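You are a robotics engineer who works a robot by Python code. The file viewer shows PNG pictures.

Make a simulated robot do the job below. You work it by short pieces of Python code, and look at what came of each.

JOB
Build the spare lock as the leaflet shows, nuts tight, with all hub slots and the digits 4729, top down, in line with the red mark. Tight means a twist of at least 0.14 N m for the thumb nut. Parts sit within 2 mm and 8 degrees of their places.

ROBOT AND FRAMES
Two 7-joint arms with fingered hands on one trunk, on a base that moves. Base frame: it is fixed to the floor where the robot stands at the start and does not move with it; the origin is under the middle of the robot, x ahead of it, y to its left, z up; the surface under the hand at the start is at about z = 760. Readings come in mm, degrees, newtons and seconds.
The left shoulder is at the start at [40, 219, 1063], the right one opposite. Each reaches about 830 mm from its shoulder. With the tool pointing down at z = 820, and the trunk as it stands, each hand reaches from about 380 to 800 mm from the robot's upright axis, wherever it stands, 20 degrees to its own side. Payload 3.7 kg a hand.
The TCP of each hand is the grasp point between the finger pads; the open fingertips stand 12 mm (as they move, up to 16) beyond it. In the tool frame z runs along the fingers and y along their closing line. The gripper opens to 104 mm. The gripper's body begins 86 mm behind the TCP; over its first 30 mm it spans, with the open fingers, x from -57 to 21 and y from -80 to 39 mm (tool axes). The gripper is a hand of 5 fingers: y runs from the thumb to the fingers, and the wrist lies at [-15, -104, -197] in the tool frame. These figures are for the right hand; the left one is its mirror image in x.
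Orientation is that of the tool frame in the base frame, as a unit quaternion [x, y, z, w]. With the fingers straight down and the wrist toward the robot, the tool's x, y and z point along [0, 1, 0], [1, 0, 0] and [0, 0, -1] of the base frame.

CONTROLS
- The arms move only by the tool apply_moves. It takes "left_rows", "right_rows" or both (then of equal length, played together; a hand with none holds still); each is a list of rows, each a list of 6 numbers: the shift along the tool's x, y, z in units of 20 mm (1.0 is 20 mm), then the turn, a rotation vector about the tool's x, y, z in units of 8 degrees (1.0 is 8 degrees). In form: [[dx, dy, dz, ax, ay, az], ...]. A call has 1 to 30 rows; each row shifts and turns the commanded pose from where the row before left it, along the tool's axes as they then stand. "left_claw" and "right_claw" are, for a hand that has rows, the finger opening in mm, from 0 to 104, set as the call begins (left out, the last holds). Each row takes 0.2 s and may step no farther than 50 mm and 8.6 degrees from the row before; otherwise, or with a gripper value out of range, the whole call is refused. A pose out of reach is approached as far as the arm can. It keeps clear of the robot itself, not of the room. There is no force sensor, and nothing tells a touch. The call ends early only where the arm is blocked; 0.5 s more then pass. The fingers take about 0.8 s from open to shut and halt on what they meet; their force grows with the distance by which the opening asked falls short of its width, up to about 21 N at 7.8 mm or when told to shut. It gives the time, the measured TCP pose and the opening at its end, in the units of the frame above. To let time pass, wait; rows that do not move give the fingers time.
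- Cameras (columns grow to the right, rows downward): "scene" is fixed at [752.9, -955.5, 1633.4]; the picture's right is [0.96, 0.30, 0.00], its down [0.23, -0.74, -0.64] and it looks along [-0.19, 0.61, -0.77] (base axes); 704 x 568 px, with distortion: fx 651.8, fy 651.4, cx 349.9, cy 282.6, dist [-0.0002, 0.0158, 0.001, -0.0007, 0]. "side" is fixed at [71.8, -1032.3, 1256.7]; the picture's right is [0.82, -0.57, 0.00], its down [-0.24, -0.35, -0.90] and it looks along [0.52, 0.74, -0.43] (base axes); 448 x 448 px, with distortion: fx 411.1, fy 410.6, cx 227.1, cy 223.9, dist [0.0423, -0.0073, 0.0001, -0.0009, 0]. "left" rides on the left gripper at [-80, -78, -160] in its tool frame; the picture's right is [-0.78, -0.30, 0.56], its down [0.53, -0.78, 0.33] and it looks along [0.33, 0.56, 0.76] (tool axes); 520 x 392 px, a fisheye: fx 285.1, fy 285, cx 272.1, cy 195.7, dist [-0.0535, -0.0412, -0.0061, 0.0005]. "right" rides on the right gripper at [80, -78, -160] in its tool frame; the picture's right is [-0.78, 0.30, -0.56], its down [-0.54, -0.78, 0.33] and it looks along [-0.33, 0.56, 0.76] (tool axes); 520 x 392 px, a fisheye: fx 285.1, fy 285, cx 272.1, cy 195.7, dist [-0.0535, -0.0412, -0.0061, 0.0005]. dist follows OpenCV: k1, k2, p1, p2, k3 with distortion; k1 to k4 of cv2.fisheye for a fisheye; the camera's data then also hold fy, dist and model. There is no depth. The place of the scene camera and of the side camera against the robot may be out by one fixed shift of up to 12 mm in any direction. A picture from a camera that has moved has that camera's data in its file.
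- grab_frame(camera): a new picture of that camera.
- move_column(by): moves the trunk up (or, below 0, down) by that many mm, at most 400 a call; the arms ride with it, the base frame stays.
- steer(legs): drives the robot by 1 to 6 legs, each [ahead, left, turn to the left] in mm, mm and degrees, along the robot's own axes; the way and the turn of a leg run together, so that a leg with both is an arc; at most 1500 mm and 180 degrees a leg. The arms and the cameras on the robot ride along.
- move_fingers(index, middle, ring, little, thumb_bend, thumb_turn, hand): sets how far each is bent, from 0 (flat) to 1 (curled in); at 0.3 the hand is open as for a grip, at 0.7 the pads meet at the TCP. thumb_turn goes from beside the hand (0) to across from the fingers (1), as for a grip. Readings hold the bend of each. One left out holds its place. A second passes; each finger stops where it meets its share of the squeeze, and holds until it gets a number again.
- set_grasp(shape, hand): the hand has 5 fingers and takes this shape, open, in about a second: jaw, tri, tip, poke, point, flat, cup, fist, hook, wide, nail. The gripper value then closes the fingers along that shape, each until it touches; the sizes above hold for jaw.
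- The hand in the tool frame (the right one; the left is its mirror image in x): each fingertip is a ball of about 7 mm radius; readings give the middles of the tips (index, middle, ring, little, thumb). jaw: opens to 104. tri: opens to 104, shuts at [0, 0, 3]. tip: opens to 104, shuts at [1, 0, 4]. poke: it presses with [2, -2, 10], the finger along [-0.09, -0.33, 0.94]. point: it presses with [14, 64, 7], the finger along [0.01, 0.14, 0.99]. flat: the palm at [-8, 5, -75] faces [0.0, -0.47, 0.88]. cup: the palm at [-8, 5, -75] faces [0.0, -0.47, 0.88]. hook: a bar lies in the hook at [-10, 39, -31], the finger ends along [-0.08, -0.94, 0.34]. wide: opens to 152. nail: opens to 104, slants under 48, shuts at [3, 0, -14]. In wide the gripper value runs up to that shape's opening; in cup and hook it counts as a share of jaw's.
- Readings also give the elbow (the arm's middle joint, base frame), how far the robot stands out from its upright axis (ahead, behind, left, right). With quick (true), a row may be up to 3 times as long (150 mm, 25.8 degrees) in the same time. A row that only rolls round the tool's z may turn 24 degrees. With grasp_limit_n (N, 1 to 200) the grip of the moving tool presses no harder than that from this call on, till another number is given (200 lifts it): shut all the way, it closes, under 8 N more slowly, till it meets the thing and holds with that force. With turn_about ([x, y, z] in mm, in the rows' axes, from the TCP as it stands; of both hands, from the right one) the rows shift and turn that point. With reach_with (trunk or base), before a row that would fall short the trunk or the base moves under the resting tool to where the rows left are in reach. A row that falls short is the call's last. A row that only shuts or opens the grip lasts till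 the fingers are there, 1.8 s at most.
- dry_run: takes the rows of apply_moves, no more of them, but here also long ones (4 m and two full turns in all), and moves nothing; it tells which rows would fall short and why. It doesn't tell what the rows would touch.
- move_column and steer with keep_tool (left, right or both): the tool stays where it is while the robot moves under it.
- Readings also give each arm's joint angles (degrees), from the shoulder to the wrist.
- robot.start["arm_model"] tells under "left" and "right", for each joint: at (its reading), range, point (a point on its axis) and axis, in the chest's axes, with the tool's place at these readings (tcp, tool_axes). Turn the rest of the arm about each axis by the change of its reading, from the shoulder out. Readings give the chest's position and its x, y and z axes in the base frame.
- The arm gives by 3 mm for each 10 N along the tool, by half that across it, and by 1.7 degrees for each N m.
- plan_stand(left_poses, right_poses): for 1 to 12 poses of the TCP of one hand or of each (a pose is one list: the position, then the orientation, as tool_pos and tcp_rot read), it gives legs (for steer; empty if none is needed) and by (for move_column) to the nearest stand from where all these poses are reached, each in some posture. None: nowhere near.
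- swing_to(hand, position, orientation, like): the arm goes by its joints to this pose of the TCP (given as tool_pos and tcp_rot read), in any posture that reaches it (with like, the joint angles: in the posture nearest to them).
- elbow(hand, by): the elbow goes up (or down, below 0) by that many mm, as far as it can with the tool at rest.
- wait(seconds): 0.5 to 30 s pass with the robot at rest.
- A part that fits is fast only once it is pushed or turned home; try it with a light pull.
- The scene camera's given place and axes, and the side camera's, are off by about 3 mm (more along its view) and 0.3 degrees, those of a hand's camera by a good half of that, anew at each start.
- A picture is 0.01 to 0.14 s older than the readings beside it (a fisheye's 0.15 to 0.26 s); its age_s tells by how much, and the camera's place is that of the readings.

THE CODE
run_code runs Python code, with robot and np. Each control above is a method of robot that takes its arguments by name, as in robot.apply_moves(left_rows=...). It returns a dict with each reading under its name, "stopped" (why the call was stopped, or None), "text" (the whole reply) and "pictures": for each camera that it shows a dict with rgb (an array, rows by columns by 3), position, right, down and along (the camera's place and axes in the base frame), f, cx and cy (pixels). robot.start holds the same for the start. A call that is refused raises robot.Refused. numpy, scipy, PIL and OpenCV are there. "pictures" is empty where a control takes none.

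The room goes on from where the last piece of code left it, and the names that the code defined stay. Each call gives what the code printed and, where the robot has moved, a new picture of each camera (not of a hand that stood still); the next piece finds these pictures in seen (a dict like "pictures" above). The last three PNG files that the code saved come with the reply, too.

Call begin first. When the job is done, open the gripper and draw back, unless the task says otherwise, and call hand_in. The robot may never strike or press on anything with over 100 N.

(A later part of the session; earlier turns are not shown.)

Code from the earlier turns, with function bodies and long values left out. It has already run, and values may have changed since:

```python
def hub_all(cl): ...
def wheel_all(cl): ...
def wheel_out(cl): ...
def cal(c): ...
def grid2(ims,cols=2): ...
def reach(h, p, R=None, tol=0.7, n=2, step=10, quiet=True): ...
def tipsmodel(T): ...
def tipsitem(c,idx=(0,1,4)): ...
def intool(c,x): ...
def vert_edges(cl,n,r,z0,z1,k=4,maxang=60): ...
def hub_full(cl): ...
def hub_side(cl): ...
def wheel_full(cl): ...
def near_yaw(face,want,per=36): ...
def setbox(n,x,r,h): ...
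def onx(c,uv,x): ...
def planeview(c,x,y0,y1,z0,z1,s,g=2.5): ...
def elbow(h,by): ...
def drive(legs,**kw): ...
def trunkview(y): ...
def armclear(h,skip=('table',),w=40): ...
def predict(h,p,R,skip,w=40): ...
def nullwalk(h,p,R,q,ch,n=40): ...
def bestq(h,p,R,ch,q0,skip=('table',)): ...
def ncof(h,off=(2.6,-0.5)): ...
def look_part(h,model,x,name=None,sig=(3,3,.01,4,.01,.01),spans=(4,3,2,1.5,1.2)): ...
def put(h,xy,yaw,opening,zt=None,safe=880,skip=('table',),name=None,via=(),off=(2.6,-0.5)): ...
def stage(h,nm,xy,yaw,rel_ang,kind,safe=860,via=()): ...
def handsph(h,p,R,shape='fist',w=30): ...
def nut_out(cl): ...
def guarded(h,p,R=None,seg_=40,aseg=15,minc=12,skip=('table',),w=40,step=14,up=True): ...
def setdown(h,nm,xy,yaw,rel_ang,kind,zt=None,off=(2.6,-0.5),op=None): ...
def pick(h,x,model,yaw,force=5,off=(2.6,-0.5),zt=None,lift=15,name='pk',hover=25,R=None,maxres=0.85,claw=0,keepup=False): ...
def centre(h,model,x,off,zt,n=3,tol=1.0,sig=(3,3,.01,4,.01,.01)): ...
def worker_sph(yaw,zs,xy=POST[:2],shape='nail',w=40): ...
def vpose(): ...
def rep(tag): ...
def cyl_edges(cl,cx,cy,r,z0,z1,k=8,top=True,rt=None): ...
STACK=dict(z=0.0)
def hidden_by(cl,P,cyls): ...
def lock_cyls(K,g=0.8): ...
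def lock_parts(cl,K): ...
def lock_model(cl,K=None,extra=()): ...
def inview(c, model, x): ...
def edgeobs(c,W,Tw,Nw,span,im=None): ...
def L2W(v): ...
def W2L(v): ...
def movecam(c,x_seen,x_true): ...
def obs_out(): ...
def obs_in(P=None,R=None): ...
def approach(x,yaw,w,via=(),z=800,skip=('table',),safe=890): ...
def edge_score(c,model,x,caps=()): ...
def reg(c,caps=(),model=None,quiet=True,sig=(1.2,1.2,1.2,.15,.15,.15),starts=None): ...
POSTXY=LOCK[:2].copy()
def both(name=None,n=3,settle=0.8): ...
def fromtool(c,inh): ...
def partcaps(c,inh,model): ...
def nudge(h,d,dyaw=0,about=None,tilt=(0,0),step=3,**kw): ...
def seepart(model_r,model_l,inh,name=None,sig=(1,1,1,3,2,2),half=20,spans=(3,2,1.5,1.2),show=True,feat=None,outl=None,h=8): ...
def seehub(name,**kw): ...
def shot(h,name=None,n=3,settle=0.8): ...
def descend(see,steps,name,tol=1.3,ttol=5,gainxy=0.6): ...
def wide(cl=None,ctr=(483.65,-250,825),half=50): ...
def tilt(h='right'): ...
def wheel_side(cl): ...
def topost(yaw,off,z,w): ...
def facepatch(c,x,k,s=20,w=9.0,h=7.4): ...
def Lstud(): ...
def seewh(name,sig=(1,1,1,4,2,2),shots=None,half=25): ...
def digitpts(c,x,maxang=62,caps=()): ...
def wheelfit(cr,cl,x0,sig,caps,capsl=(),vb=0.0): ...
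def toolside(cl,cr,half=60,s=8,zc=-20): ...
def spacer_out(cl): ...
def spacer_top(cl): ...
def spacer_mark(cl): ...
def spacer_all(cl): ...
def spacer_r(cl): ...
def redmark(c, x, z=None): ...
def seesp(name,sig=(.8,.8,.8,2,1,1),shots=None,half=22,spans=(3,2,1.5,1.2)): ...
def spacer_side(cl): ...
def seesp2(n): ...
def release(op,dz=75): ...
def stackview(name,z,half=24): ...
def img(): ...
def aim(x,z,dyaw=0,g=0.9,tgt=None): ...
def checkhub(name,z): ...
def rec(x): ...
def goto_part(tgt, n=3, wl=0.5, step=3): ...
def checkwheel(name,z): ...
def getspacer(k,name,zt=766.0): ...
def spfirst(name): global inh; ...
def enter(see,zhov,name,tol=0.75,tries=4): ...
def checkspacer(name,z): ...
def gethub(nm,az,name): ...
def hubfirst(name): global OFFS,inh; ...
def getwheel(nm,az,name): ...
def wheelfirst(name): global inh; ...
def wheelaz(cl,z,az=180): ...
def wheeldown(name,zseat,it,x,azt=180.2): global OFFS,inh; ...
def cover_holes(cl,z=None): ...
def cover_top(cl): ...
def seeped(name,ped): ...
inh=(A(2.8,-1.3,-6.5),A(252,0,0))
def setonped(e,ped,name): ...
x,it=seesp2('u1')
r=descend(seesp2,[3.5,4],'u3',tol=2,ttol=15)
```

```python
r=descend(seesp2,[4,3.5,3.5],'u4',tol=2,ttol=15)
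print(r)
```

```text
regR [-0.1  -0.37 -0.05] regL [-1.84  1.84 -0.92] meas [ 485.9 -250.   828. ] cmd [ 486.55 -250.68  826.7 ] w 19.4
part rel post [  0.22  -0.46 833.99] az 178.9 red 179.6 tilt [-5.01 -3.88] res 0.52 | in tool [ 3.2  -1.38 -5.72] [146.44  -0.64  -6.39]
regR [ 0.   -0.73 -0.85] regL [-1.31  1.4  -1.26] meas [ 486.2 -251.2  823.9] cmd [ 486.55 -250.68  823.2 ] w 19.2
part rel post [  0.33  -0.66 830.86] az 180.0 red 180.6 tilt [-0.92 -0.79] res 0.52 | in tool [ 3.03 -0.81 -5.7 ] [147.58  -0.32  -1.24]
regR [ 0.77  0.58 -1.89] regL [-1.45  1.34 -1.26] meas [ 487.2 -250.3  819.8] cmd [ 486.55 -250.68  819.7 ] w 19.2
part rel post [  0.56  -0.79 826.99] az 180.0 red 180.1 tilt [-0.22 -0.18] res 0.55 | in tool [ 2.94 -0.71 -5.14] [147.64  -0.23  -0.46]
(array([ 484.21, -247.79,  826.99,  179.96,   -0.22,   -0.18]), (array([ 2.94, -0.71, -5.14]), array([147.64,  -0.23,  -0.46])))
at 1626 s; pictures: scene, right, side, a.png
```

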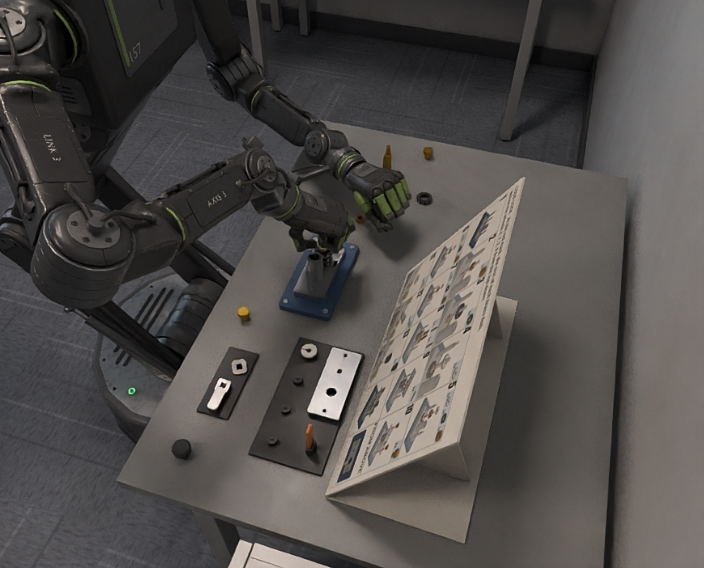

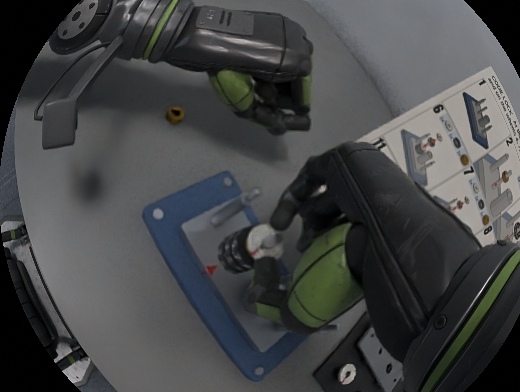

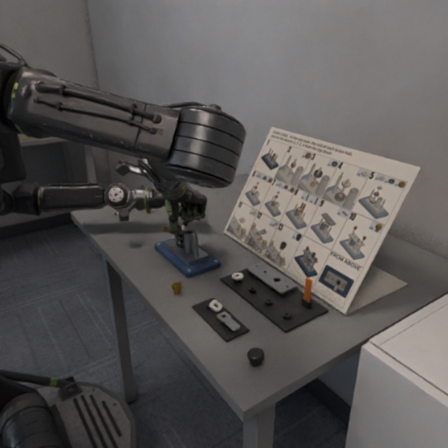

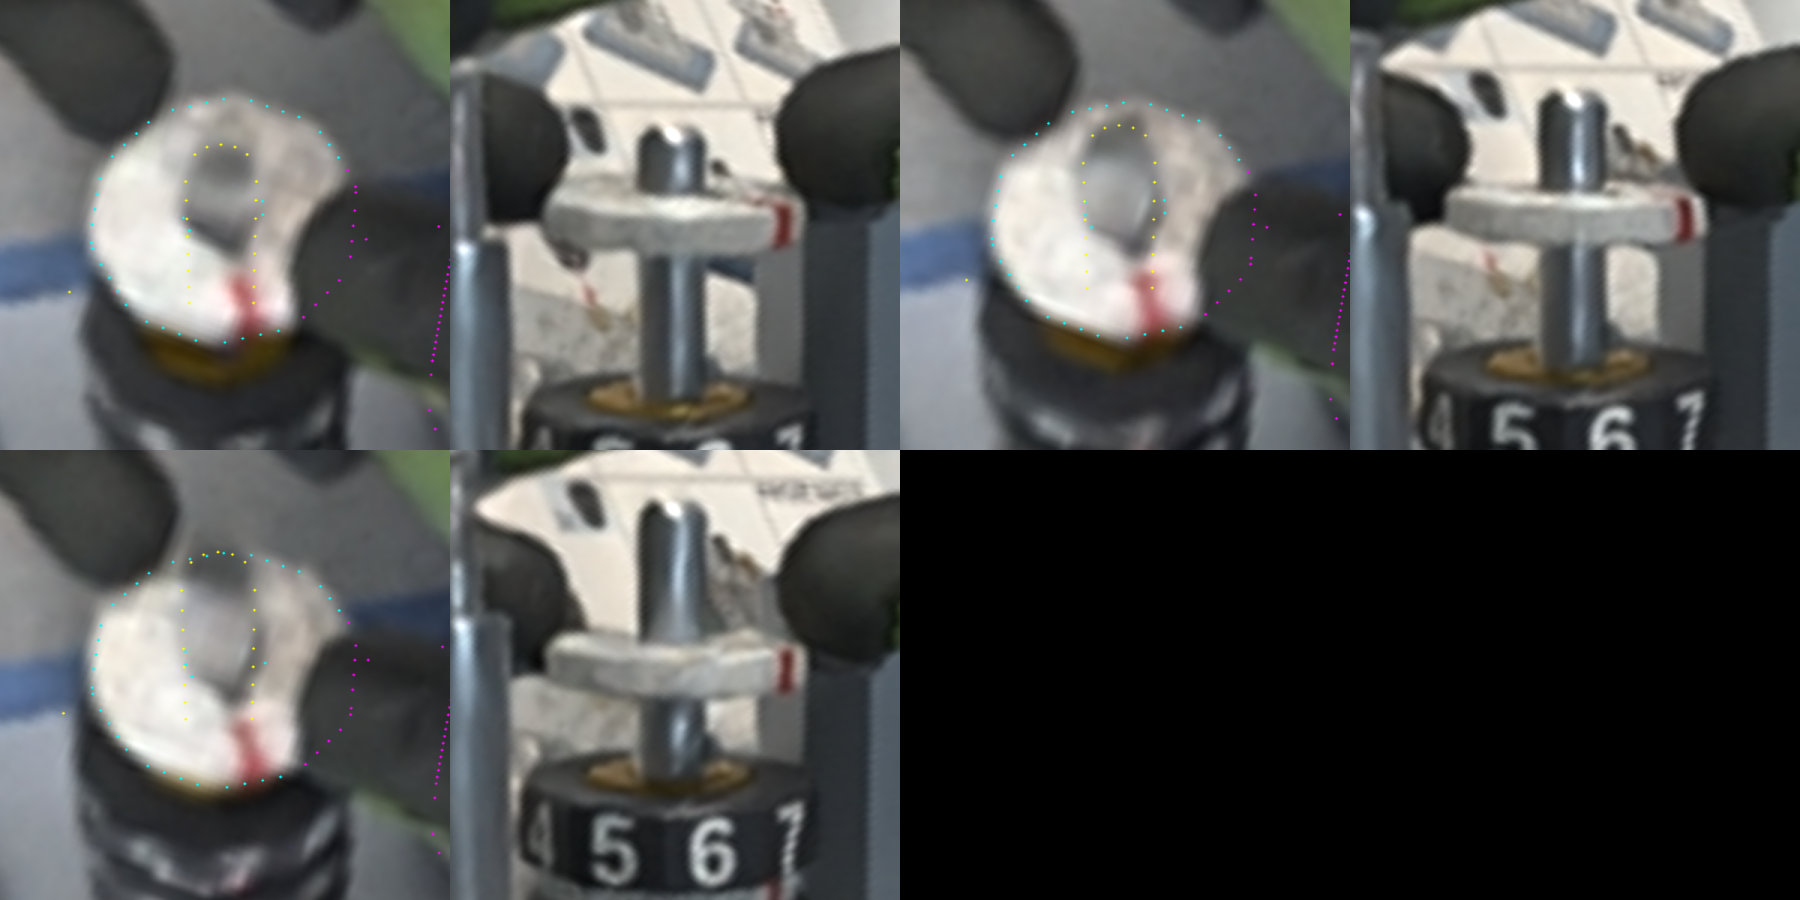

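```python
r=descend(seesp2,[4,3.3],'u5',tol=2,ttol=15)
print(r)
```

```text
regR [ 0.88 -0.25 -0.67] regL [-1.38  1.33 -1.26] meas [ 486.8 -250.8  816.4] cmd [ 486.55 -250.68  815.7 ] w 19.3
part rel post [  0.25  -0.39 823.3 ] az 180.4 red 181.1 tilt [-0.89 -1.04] res 0.47 | in tool [ 3.08 -0.55 -5.92] [147.96  -0.52  -1.41]
regR [-0.01 -0.6  -0.31] regL [-1.23  1.38 -1.21] meas [ 485.9 -250.6  814.2] cmd [ 486.55 -250.68  812.4 ] w 19.1
part rel post [  0.26  -0.36 820.23] az 180.2 red 178.9 tilt [-0.56 -1.15] res 0.45 | in tool [ 3.3  -0.73 -5.88] [147.88  -0.79  -1.22]
(array([ 483.91, -247.36,  820.23,  180.23,   -0.56,   -1.15]), (array([ 3.3 , -0.73, -5.88]), array([147.88,  -0.79,  -1.22])))
at 1631 s; pictures: scene, right, side, a.png
```

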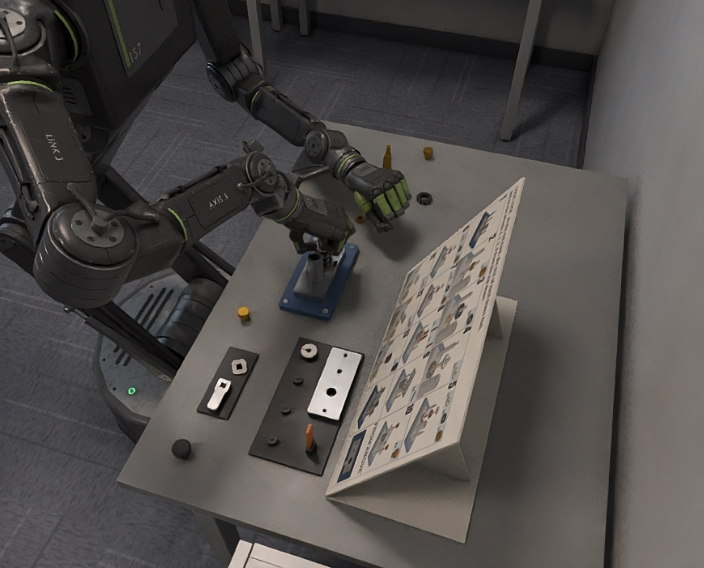

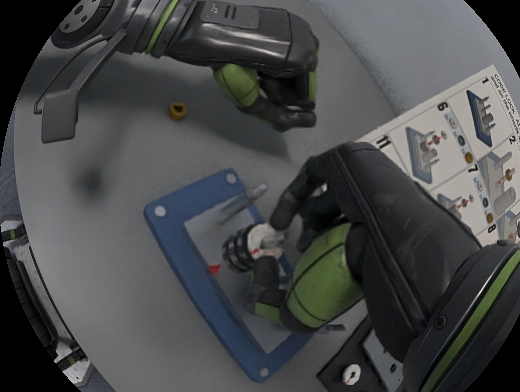

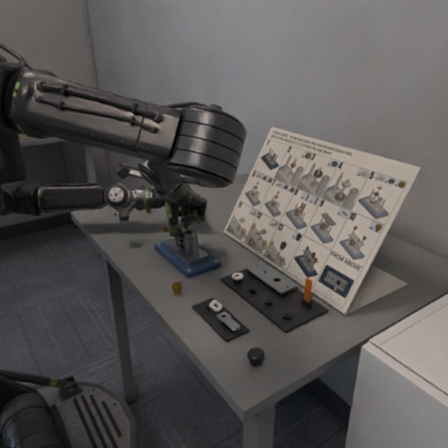

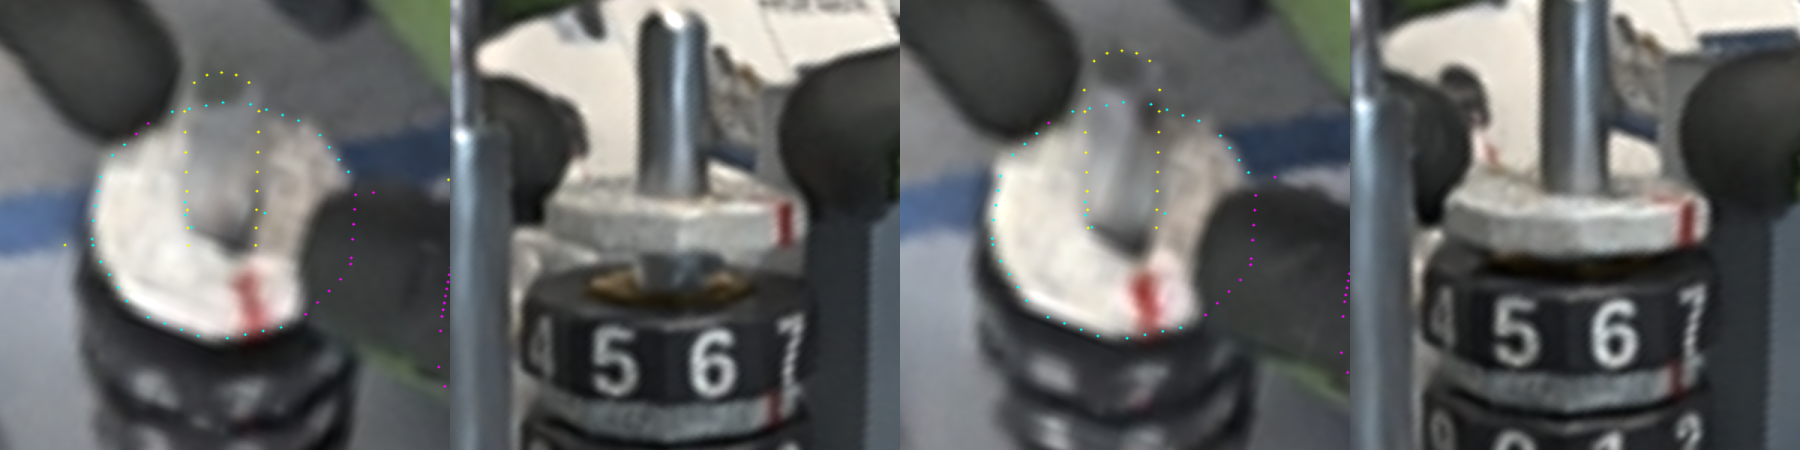

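```python
nudge('right',[0,0,-1.0])
release(30,50)
print(checkspacer('u6',817.9))
STACK['z']=36
```

```text
fit [ 483.75 -247.24  818.24  179.15   -0.83   -0.62] sd [0.1  0.1  0.06 1.5  0.3  0.33] res 0.47 n [43, 53]
red 181.91409441434297
wheel at [ -0.11   0.06 785.35] az 179.6 from 4 digits
wheel at [ -0.28   1.25 797.51] az 177.3 from 3 digits
wheel at [ -0.06   0.3  809.43] az 176.3 from 4 digits
[ 483.75 -247.24  818.24  179.15   -0.83   -0.62]
at 1637 s; pictures: scene, right, side, a.png
```

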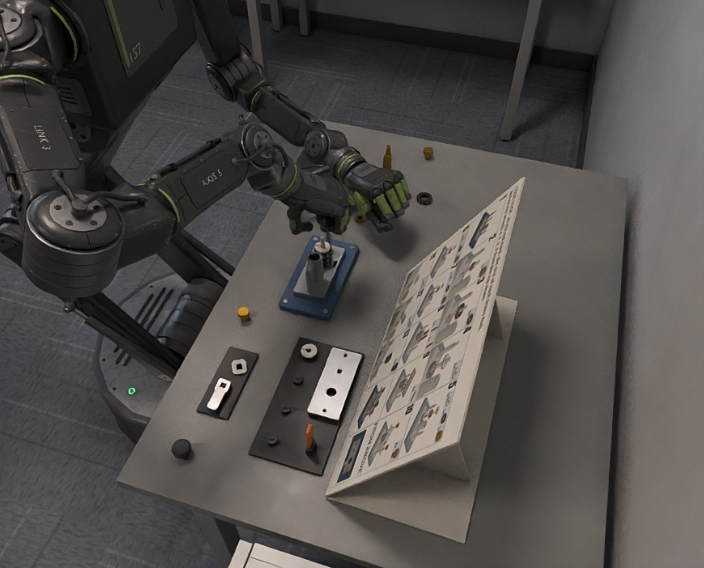

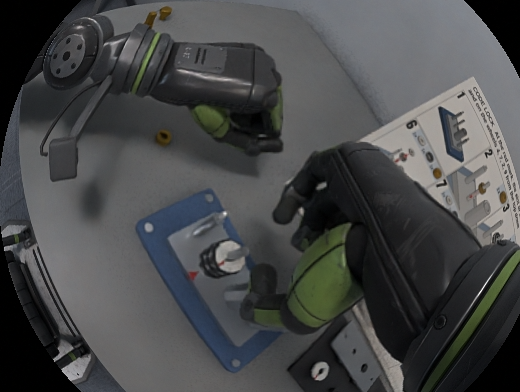

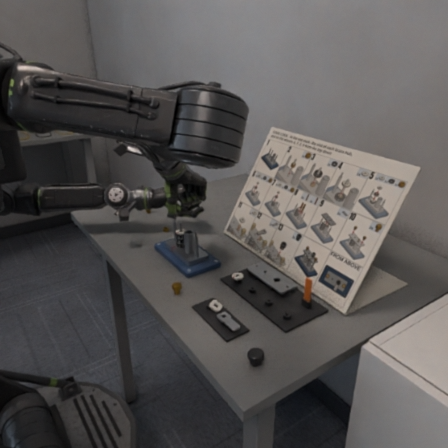

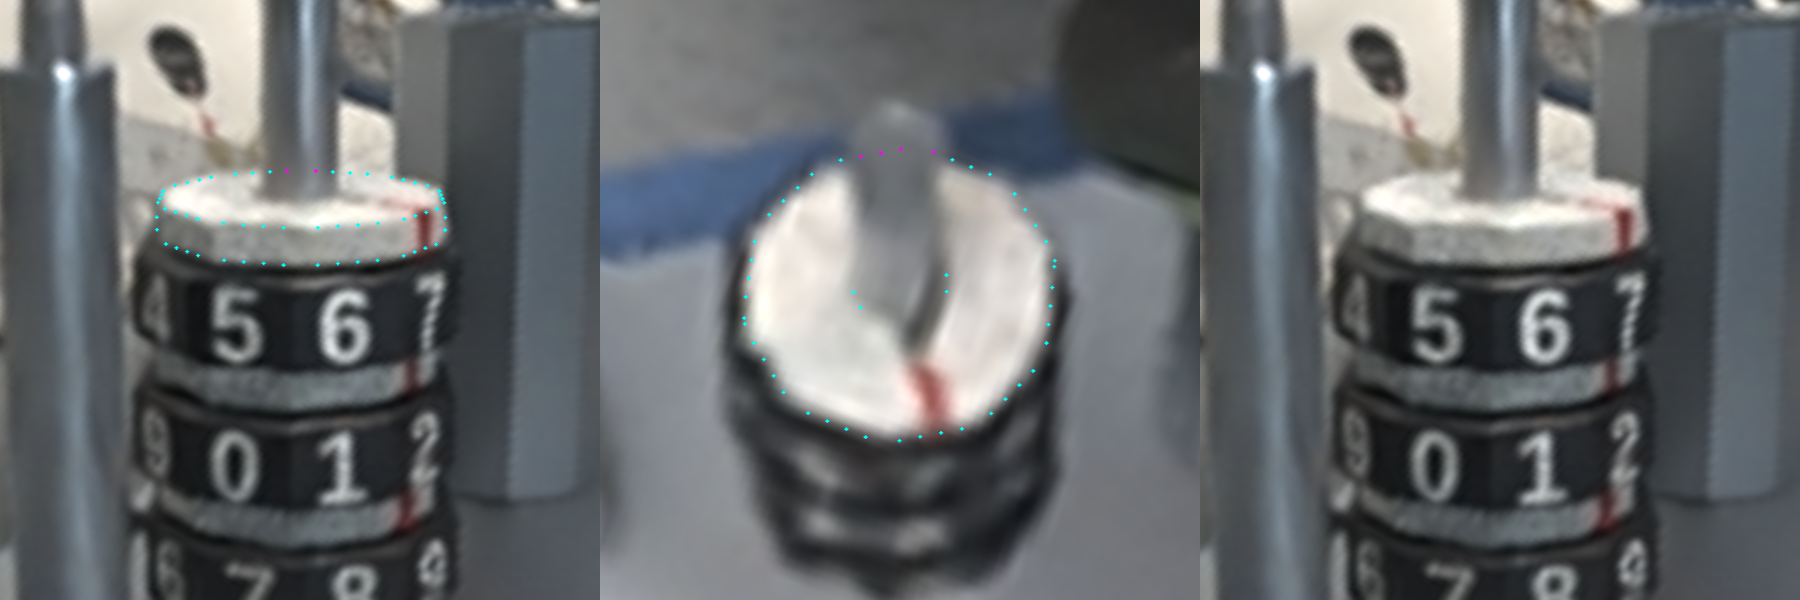

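```python
r=gethub('hubD',128,'h4')
print(r)
```

```text
clear 30 hubD, gap 190; every row is in reach
right at [ 508.8 -108.3  789.5] err [ 0.23  2.32 -0.5 ] [-0.25 -0.05 -0.19] w 25.0 t 1646.4
fit [ 507.46 -110.6   760.    126.15    0.      0.  ] sd [0.11 0.11 0.01 2.07 0.01 0.01] res 0.57 n [58]
fit [ 508.98 -111.44  760.    130.09    0.      0.  ] sd [0.09 0.1  0.01 1.84 0.01 0.01] res 0.66 n [65]
fit [ 509.24 -110.83  760.    126.59    0.      0.  ] sd [0.1  0.09 0.01 1.75 0.01 0.01] res 0.58 n [58]
fit [ 508.36 -111.77  760.    126.28    0.      0.  ] sd [0.09 0.09 0.01 1.46 0.01 0.01] res 0.52 n [62]
fit [ 509.07 -111.82  760.    127.26    0.      0.  ] sd [0.08 0.09 0.01 1.66 0.01 0.01] res 0.59 n [65]
last miss (tool) [ 0.27 -0.17  0.  ] yaw -16.239485575736836 part 127.25637247860783
right at [ 510.1 -114.6  753.4] err [1.14 1.04 1.89] [-0.25 -0.05 -0.02] w 17.4 t 1655.3
width 10.6 [  3.7  12.4 -13.    3.1 -14.5 -16.2]
None
at 1658 s; pictures: scene, right, left, side, a.png, b.png
```

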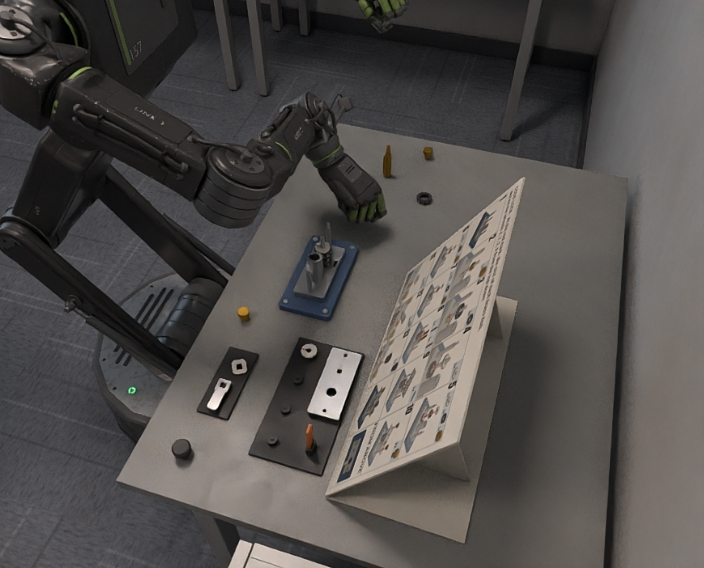

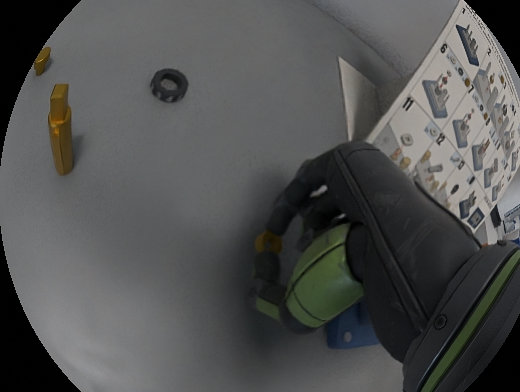

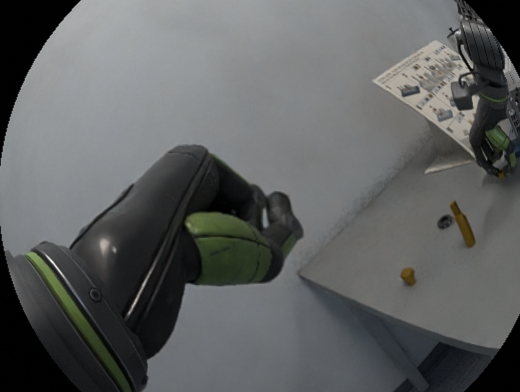

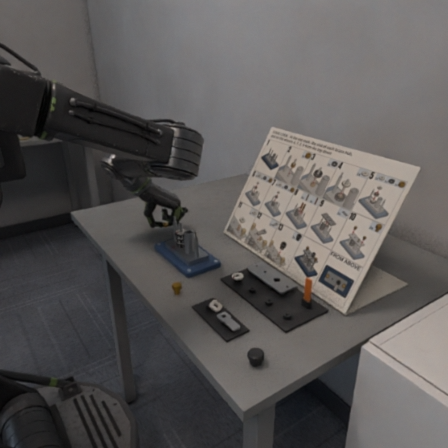

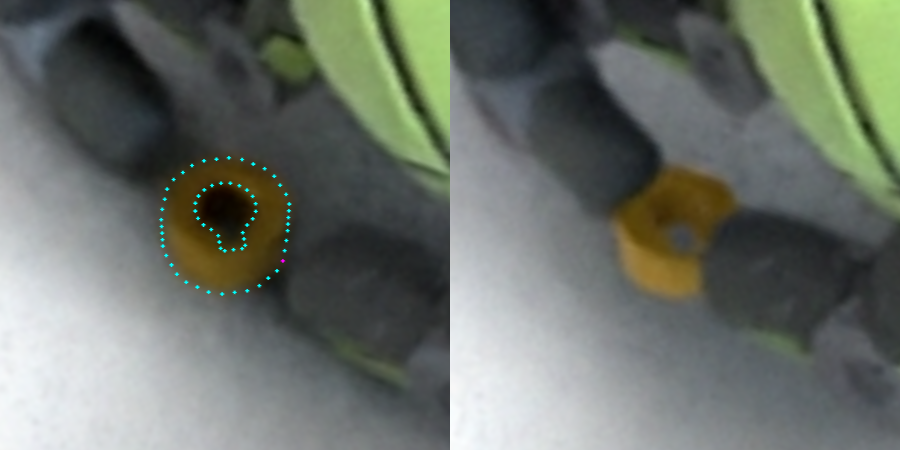

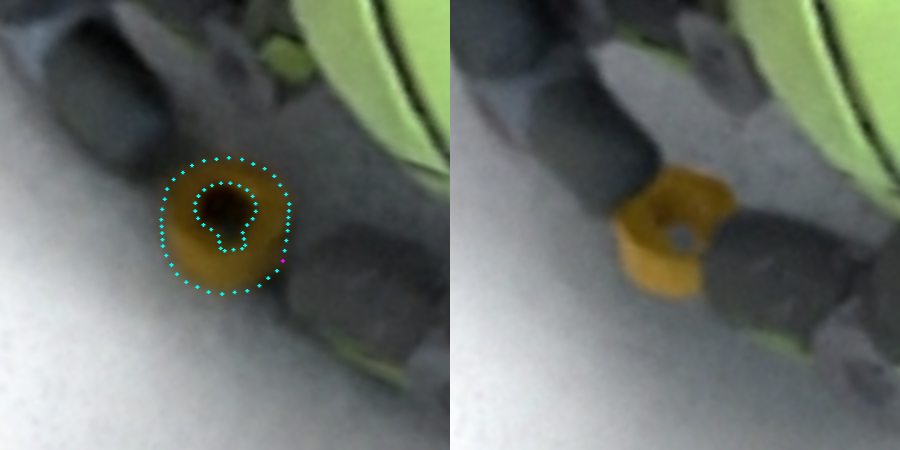

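```python
r=hubfirst('h4a')
print(r)
```

```text
clear 26 lock, gap 193; every row is in reach
right at [ 486.6 -247.5  884.4] err [-0.29  0.82 -0.6 ] [-0.15  0.21  0.07] w 10.8 t 1661.7
regR [ 0.33  0.13 -0.12] regL [-1.37  1.06 -1.08] meas [ 486.7 -249.6  845.1] cmd [ 487.39 -249.7   846.04] w 11.0
part rel post [  0.34  -2.11 853.24] az 176.8 tilt [-1.51 -0.03] res 0.55 | in tool [ 2.31 -2.66 -7.18] [140.     0.82  -1.41]
(array([ 483.99, -249.11,  853.24,  176.84,   -1.51,   -0.03]), (array([ 2.31, -2.66, -7.18]), array([140.  ,   0.82,  -1.41])))
at 1671 s; pictures: scene, right, left, side, a.png
```

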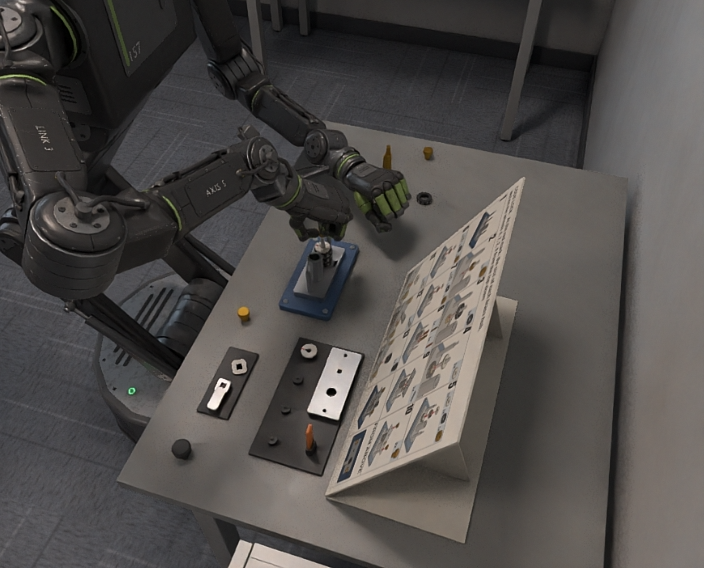

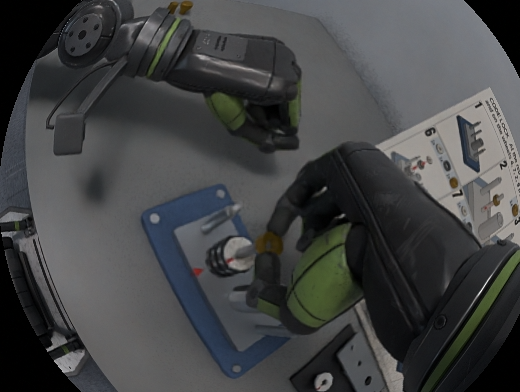

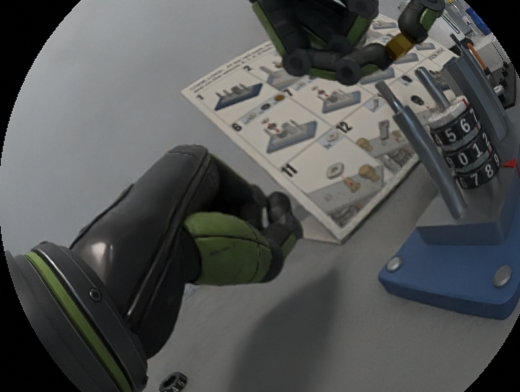

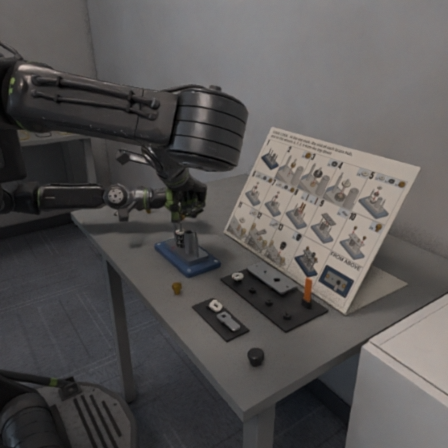

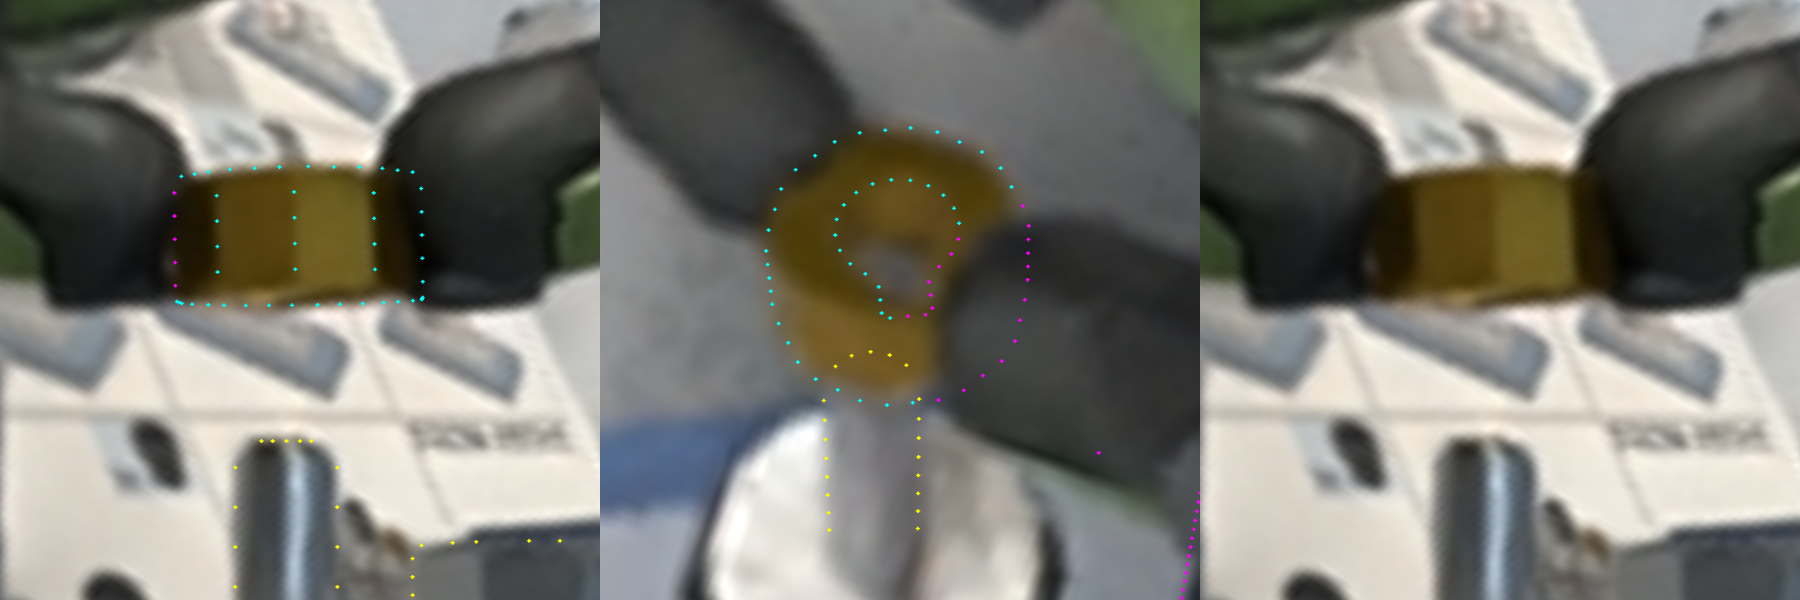

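```python
nudge('right',[0,1.5,0],3.0,about=inh[0])
x,it=seehub('h4b'); OFFS=[]; rec(x)
r=enter(seehub,846.2,'h4c'); print(r)
```

```text
regR [-0.33 -0.02 -0.37] regL [-1.4   1.09 -1.07] meas [ 487.  -246.6  845.8] cmd [ 487.43 -248.02  846.04] w 11.0
part rel post [ -0.21   0.94 853.9 ] az 180.4 tilt [-1.66  1.76] res 0.44 | in tool [ 2.27 -2.49 -7.28] [140.95   2.24  -0.45]
regR [ 0.9  -0.41 -0.87] regL [-1.64  1.39 -0.84] meas [ 488.  -248.4  838.8] cmd [ 487.64 -248.96  838.35] w 11.0
part rel post [  0.56  -0.76 846.19] az 182.8 tilt [-2.75 -0.07] res 0.45 | in tool [ 1.92 -2.46 -6.27] [143.46   1.31  -2.52]
regR [-0.37 -0.27 -0.88] regL [-1.64  1.44 -0.85] meas [ 485.3 -247.9  838.3] cmd [ 487.2  -248.37  838.96] w 11.0
part rel post [ -0.45  -0.39 845.81] az 182.9 tilt [-2.2   0.43] res 0.45 | in tool [ 1.97 -2.14 -6.52] [143.44   1.38  -1.66]
(array([ 483.2 , -247.39,  845.81,  182.88,   -2.2 ,    0.43]), (array([ 1.97, -2.14, -6.52]), array([143.44,   1.38,  -1.66])), True)
at 1678 s; pictures: scene, right, side, a.png
```

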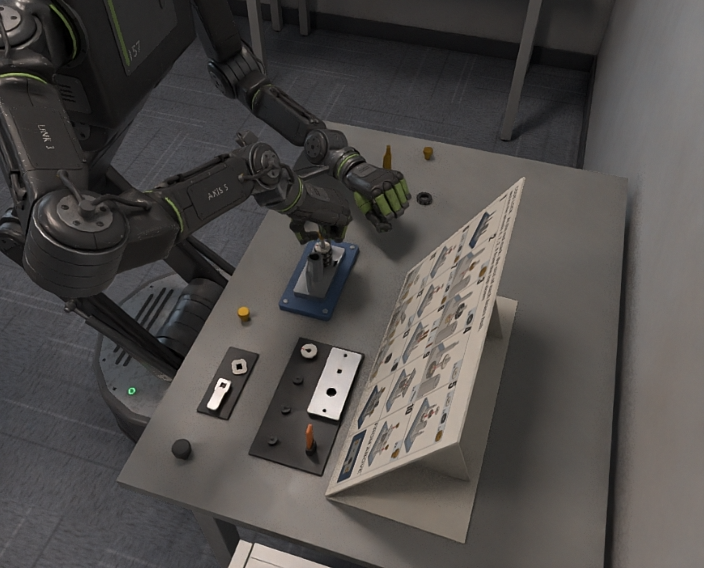

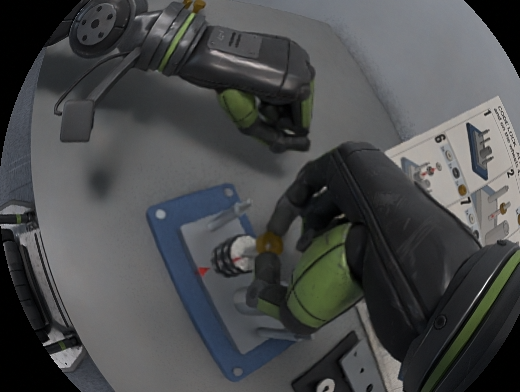

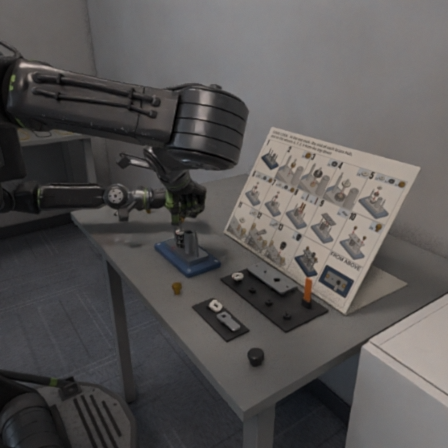

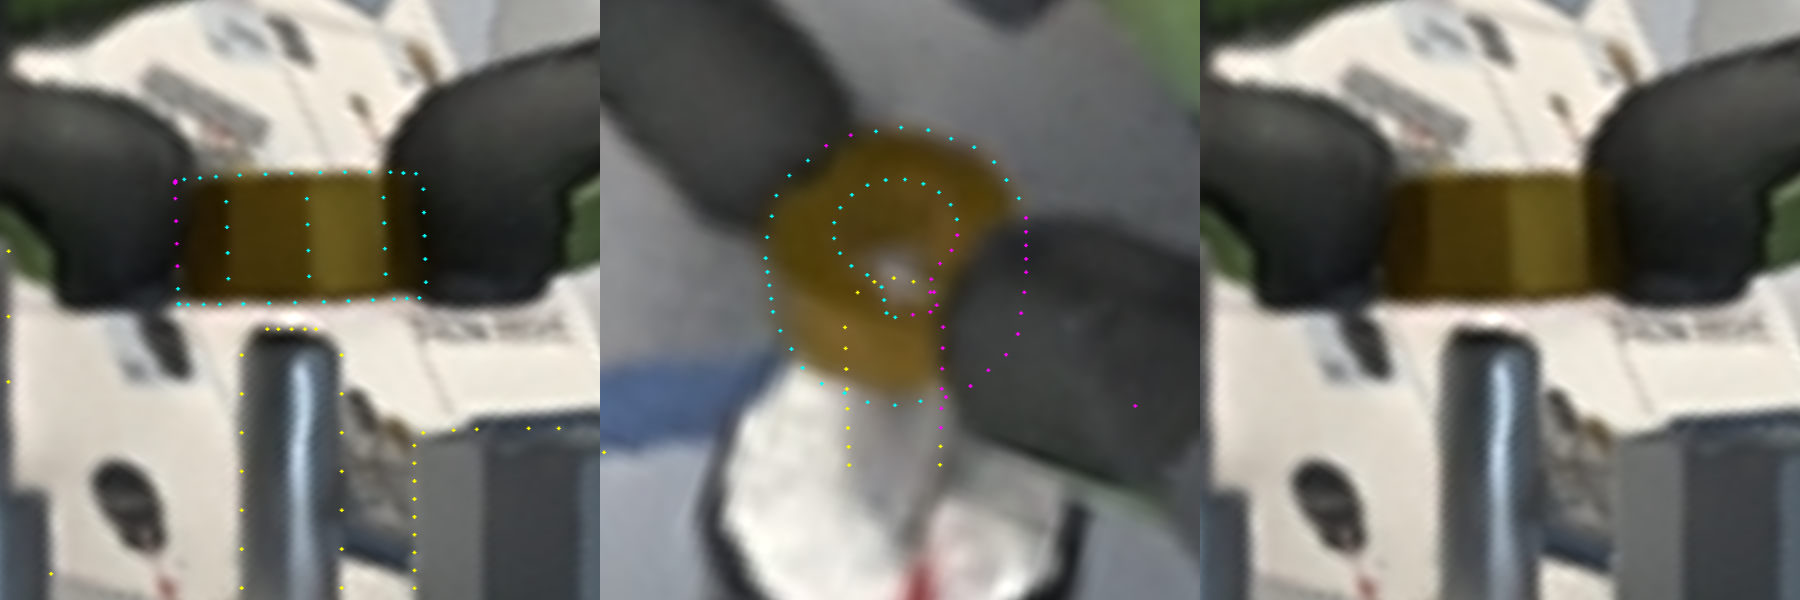

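```python
nudge('right',[0.3,0.3,0],-2.3,about=inh[0])
x,it=seehub('h4d'); rec(x)
goto_part([*POSTXY,844.6])
r=descend(seehub,[3.0,3.5],'h4e'); print(r)
```

```text
regR [ 1.08 -0.79 -1.19] regL [-1.59  1.39 -0.86] meas [ 487.3 -247.1  839.9] cmd [ 487.48 -248.21  838.96] w 11.0
part rel post [  0.13   1.08 846.81] az 181.3 tilt [-2.47 -0.38] res 0.50 | in tool [ 1.6  -1.91 -5.78] [143.74   0.74  -2.48]
regR [ 0.12  0.4  -0.47] regL [-1.7   1.41 -0.86] meas [ 487.2 -246.4  834.2] cmd [ 487.35 -248.89  833.92] w 11.1
part rel post [  0.13  -0.41 841.  ] az 180.7 tilt [-1.97  0.45] res 0.51 | in tool [ 1.79 -2.3  -6.38] [143.17   1.21  -1.7 ]
regR [-0.79 -0.81  0.07] regL [-1.81  1.48 -0.85] meas [ 486.  -247.7  831. ] cmd [ 487.35 -248.89  830.42] w 11.1
part rel post [ -0.35  -0.32 838.38] az 179.3 tilt [-0.92  0.99] res 0.45 | in tool [ 2.24 -2.67 -6.77] [141.76   1.    -0.34]
(array([ 483.3 , -247.32,  838.38,  179.29,   -0.92,    0.99]), (array([ 2.24, -2.67, -6.77]), array([141.76,   1.  ,  -0.34])))
at 1684 s; pictures: scene, right, side, a.png
```

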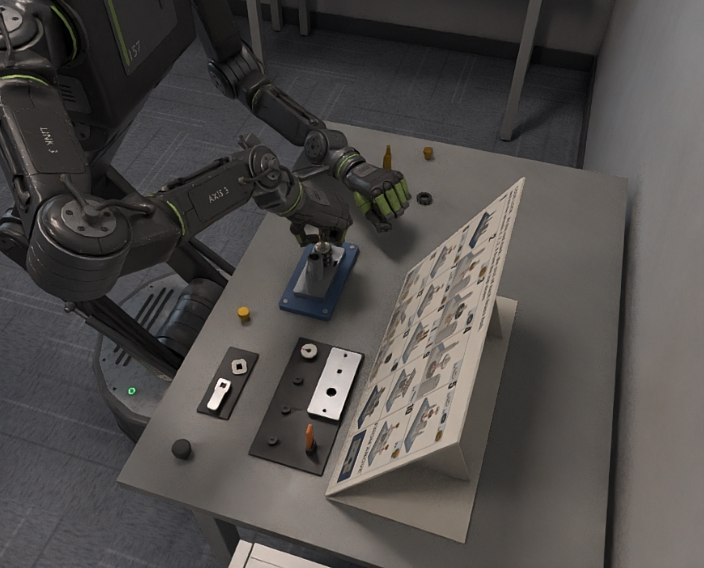

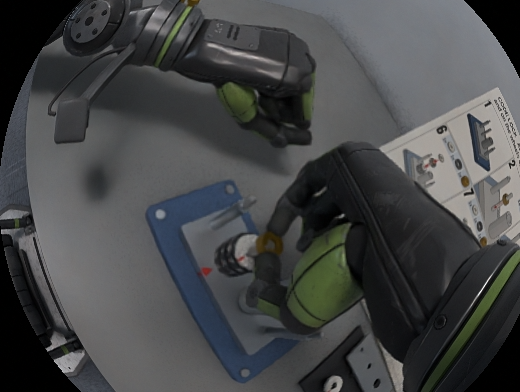

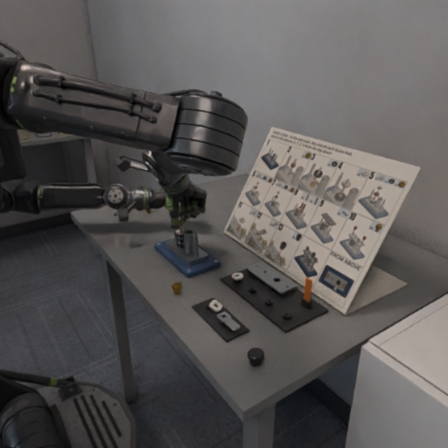

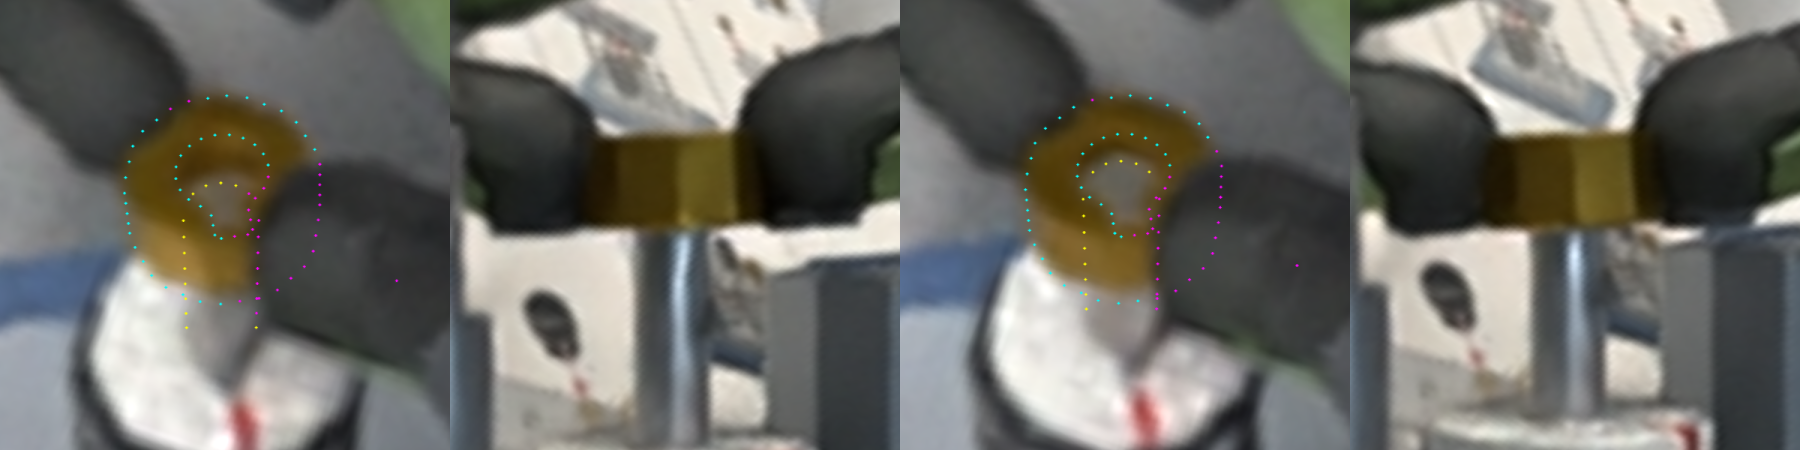

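```python
r=descend(seehub,[4,3.5,4,4],'h4f'); print(r)
```

```text
regR [ 0.11 -0.12 -0.78] regL [-1.83  1.54 -0.79] meas [ 487.1 -248.2  826.4] cmd [ 487.35 -248.89  826.42] w 11.1
part rel post [ -0.26  -0.32 834.36] az 180.4 tilt [-0.06  1.84] res 0.51 | in tool [ 2.28 -2.65 -6.97] [142.86   1.12   0.71]
regR [ 0.86 -0.29 -0.38] regL [-1.85  1.55 -0.86] meas [ 487.9 -248.   823.8] cmd [ 487.35 -248.89  822.92] w 11.1
part rel post [ -0.19  -0.07 830.23] az 178.6 tilt [1.   3.03] res 0.47 | in tool [ 2.34 -2.68 -6.64] [141.03   1.41   2.3 ]
regR [ 0.42  0.13 -0.87] regL [-1.83  1.48 -0.87] meas [ 486.2 -247.4  820.7] cmd [ 487.35 -248.89  818.92] w 11.1
part rel post [ -0.23  -0.27 827.15] az 180.8 tilt [-2.07  1.11] res 0.44 | in tool [ 1.92 -2.29 -6.47] [143.27   1.81  -1.37]
regR [-0.08 -0.28  0.89] regL [-1.78  1.51 -0.87] meas [ 487.2 -247.5  817.1] cmd [ 487.35 -248.89  814.92] w 11.4
part rel post [  0.06   0.19 823.77] az 182.0 tilt [-0.97  1.51] res 0.47 | in tool [ 2.19 -2.46 -7.5 ] [144.37   1.51  -0.15]
(array([ 483.71, -246.81,  823.77,  181.98,   -0.97,    1.51]), (array([ 2.19, -2.46, -7.5 ]), array([144.37,   1.51,  -0.15])))
at 1693 s; pictures: scene, right, side, a.png
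```

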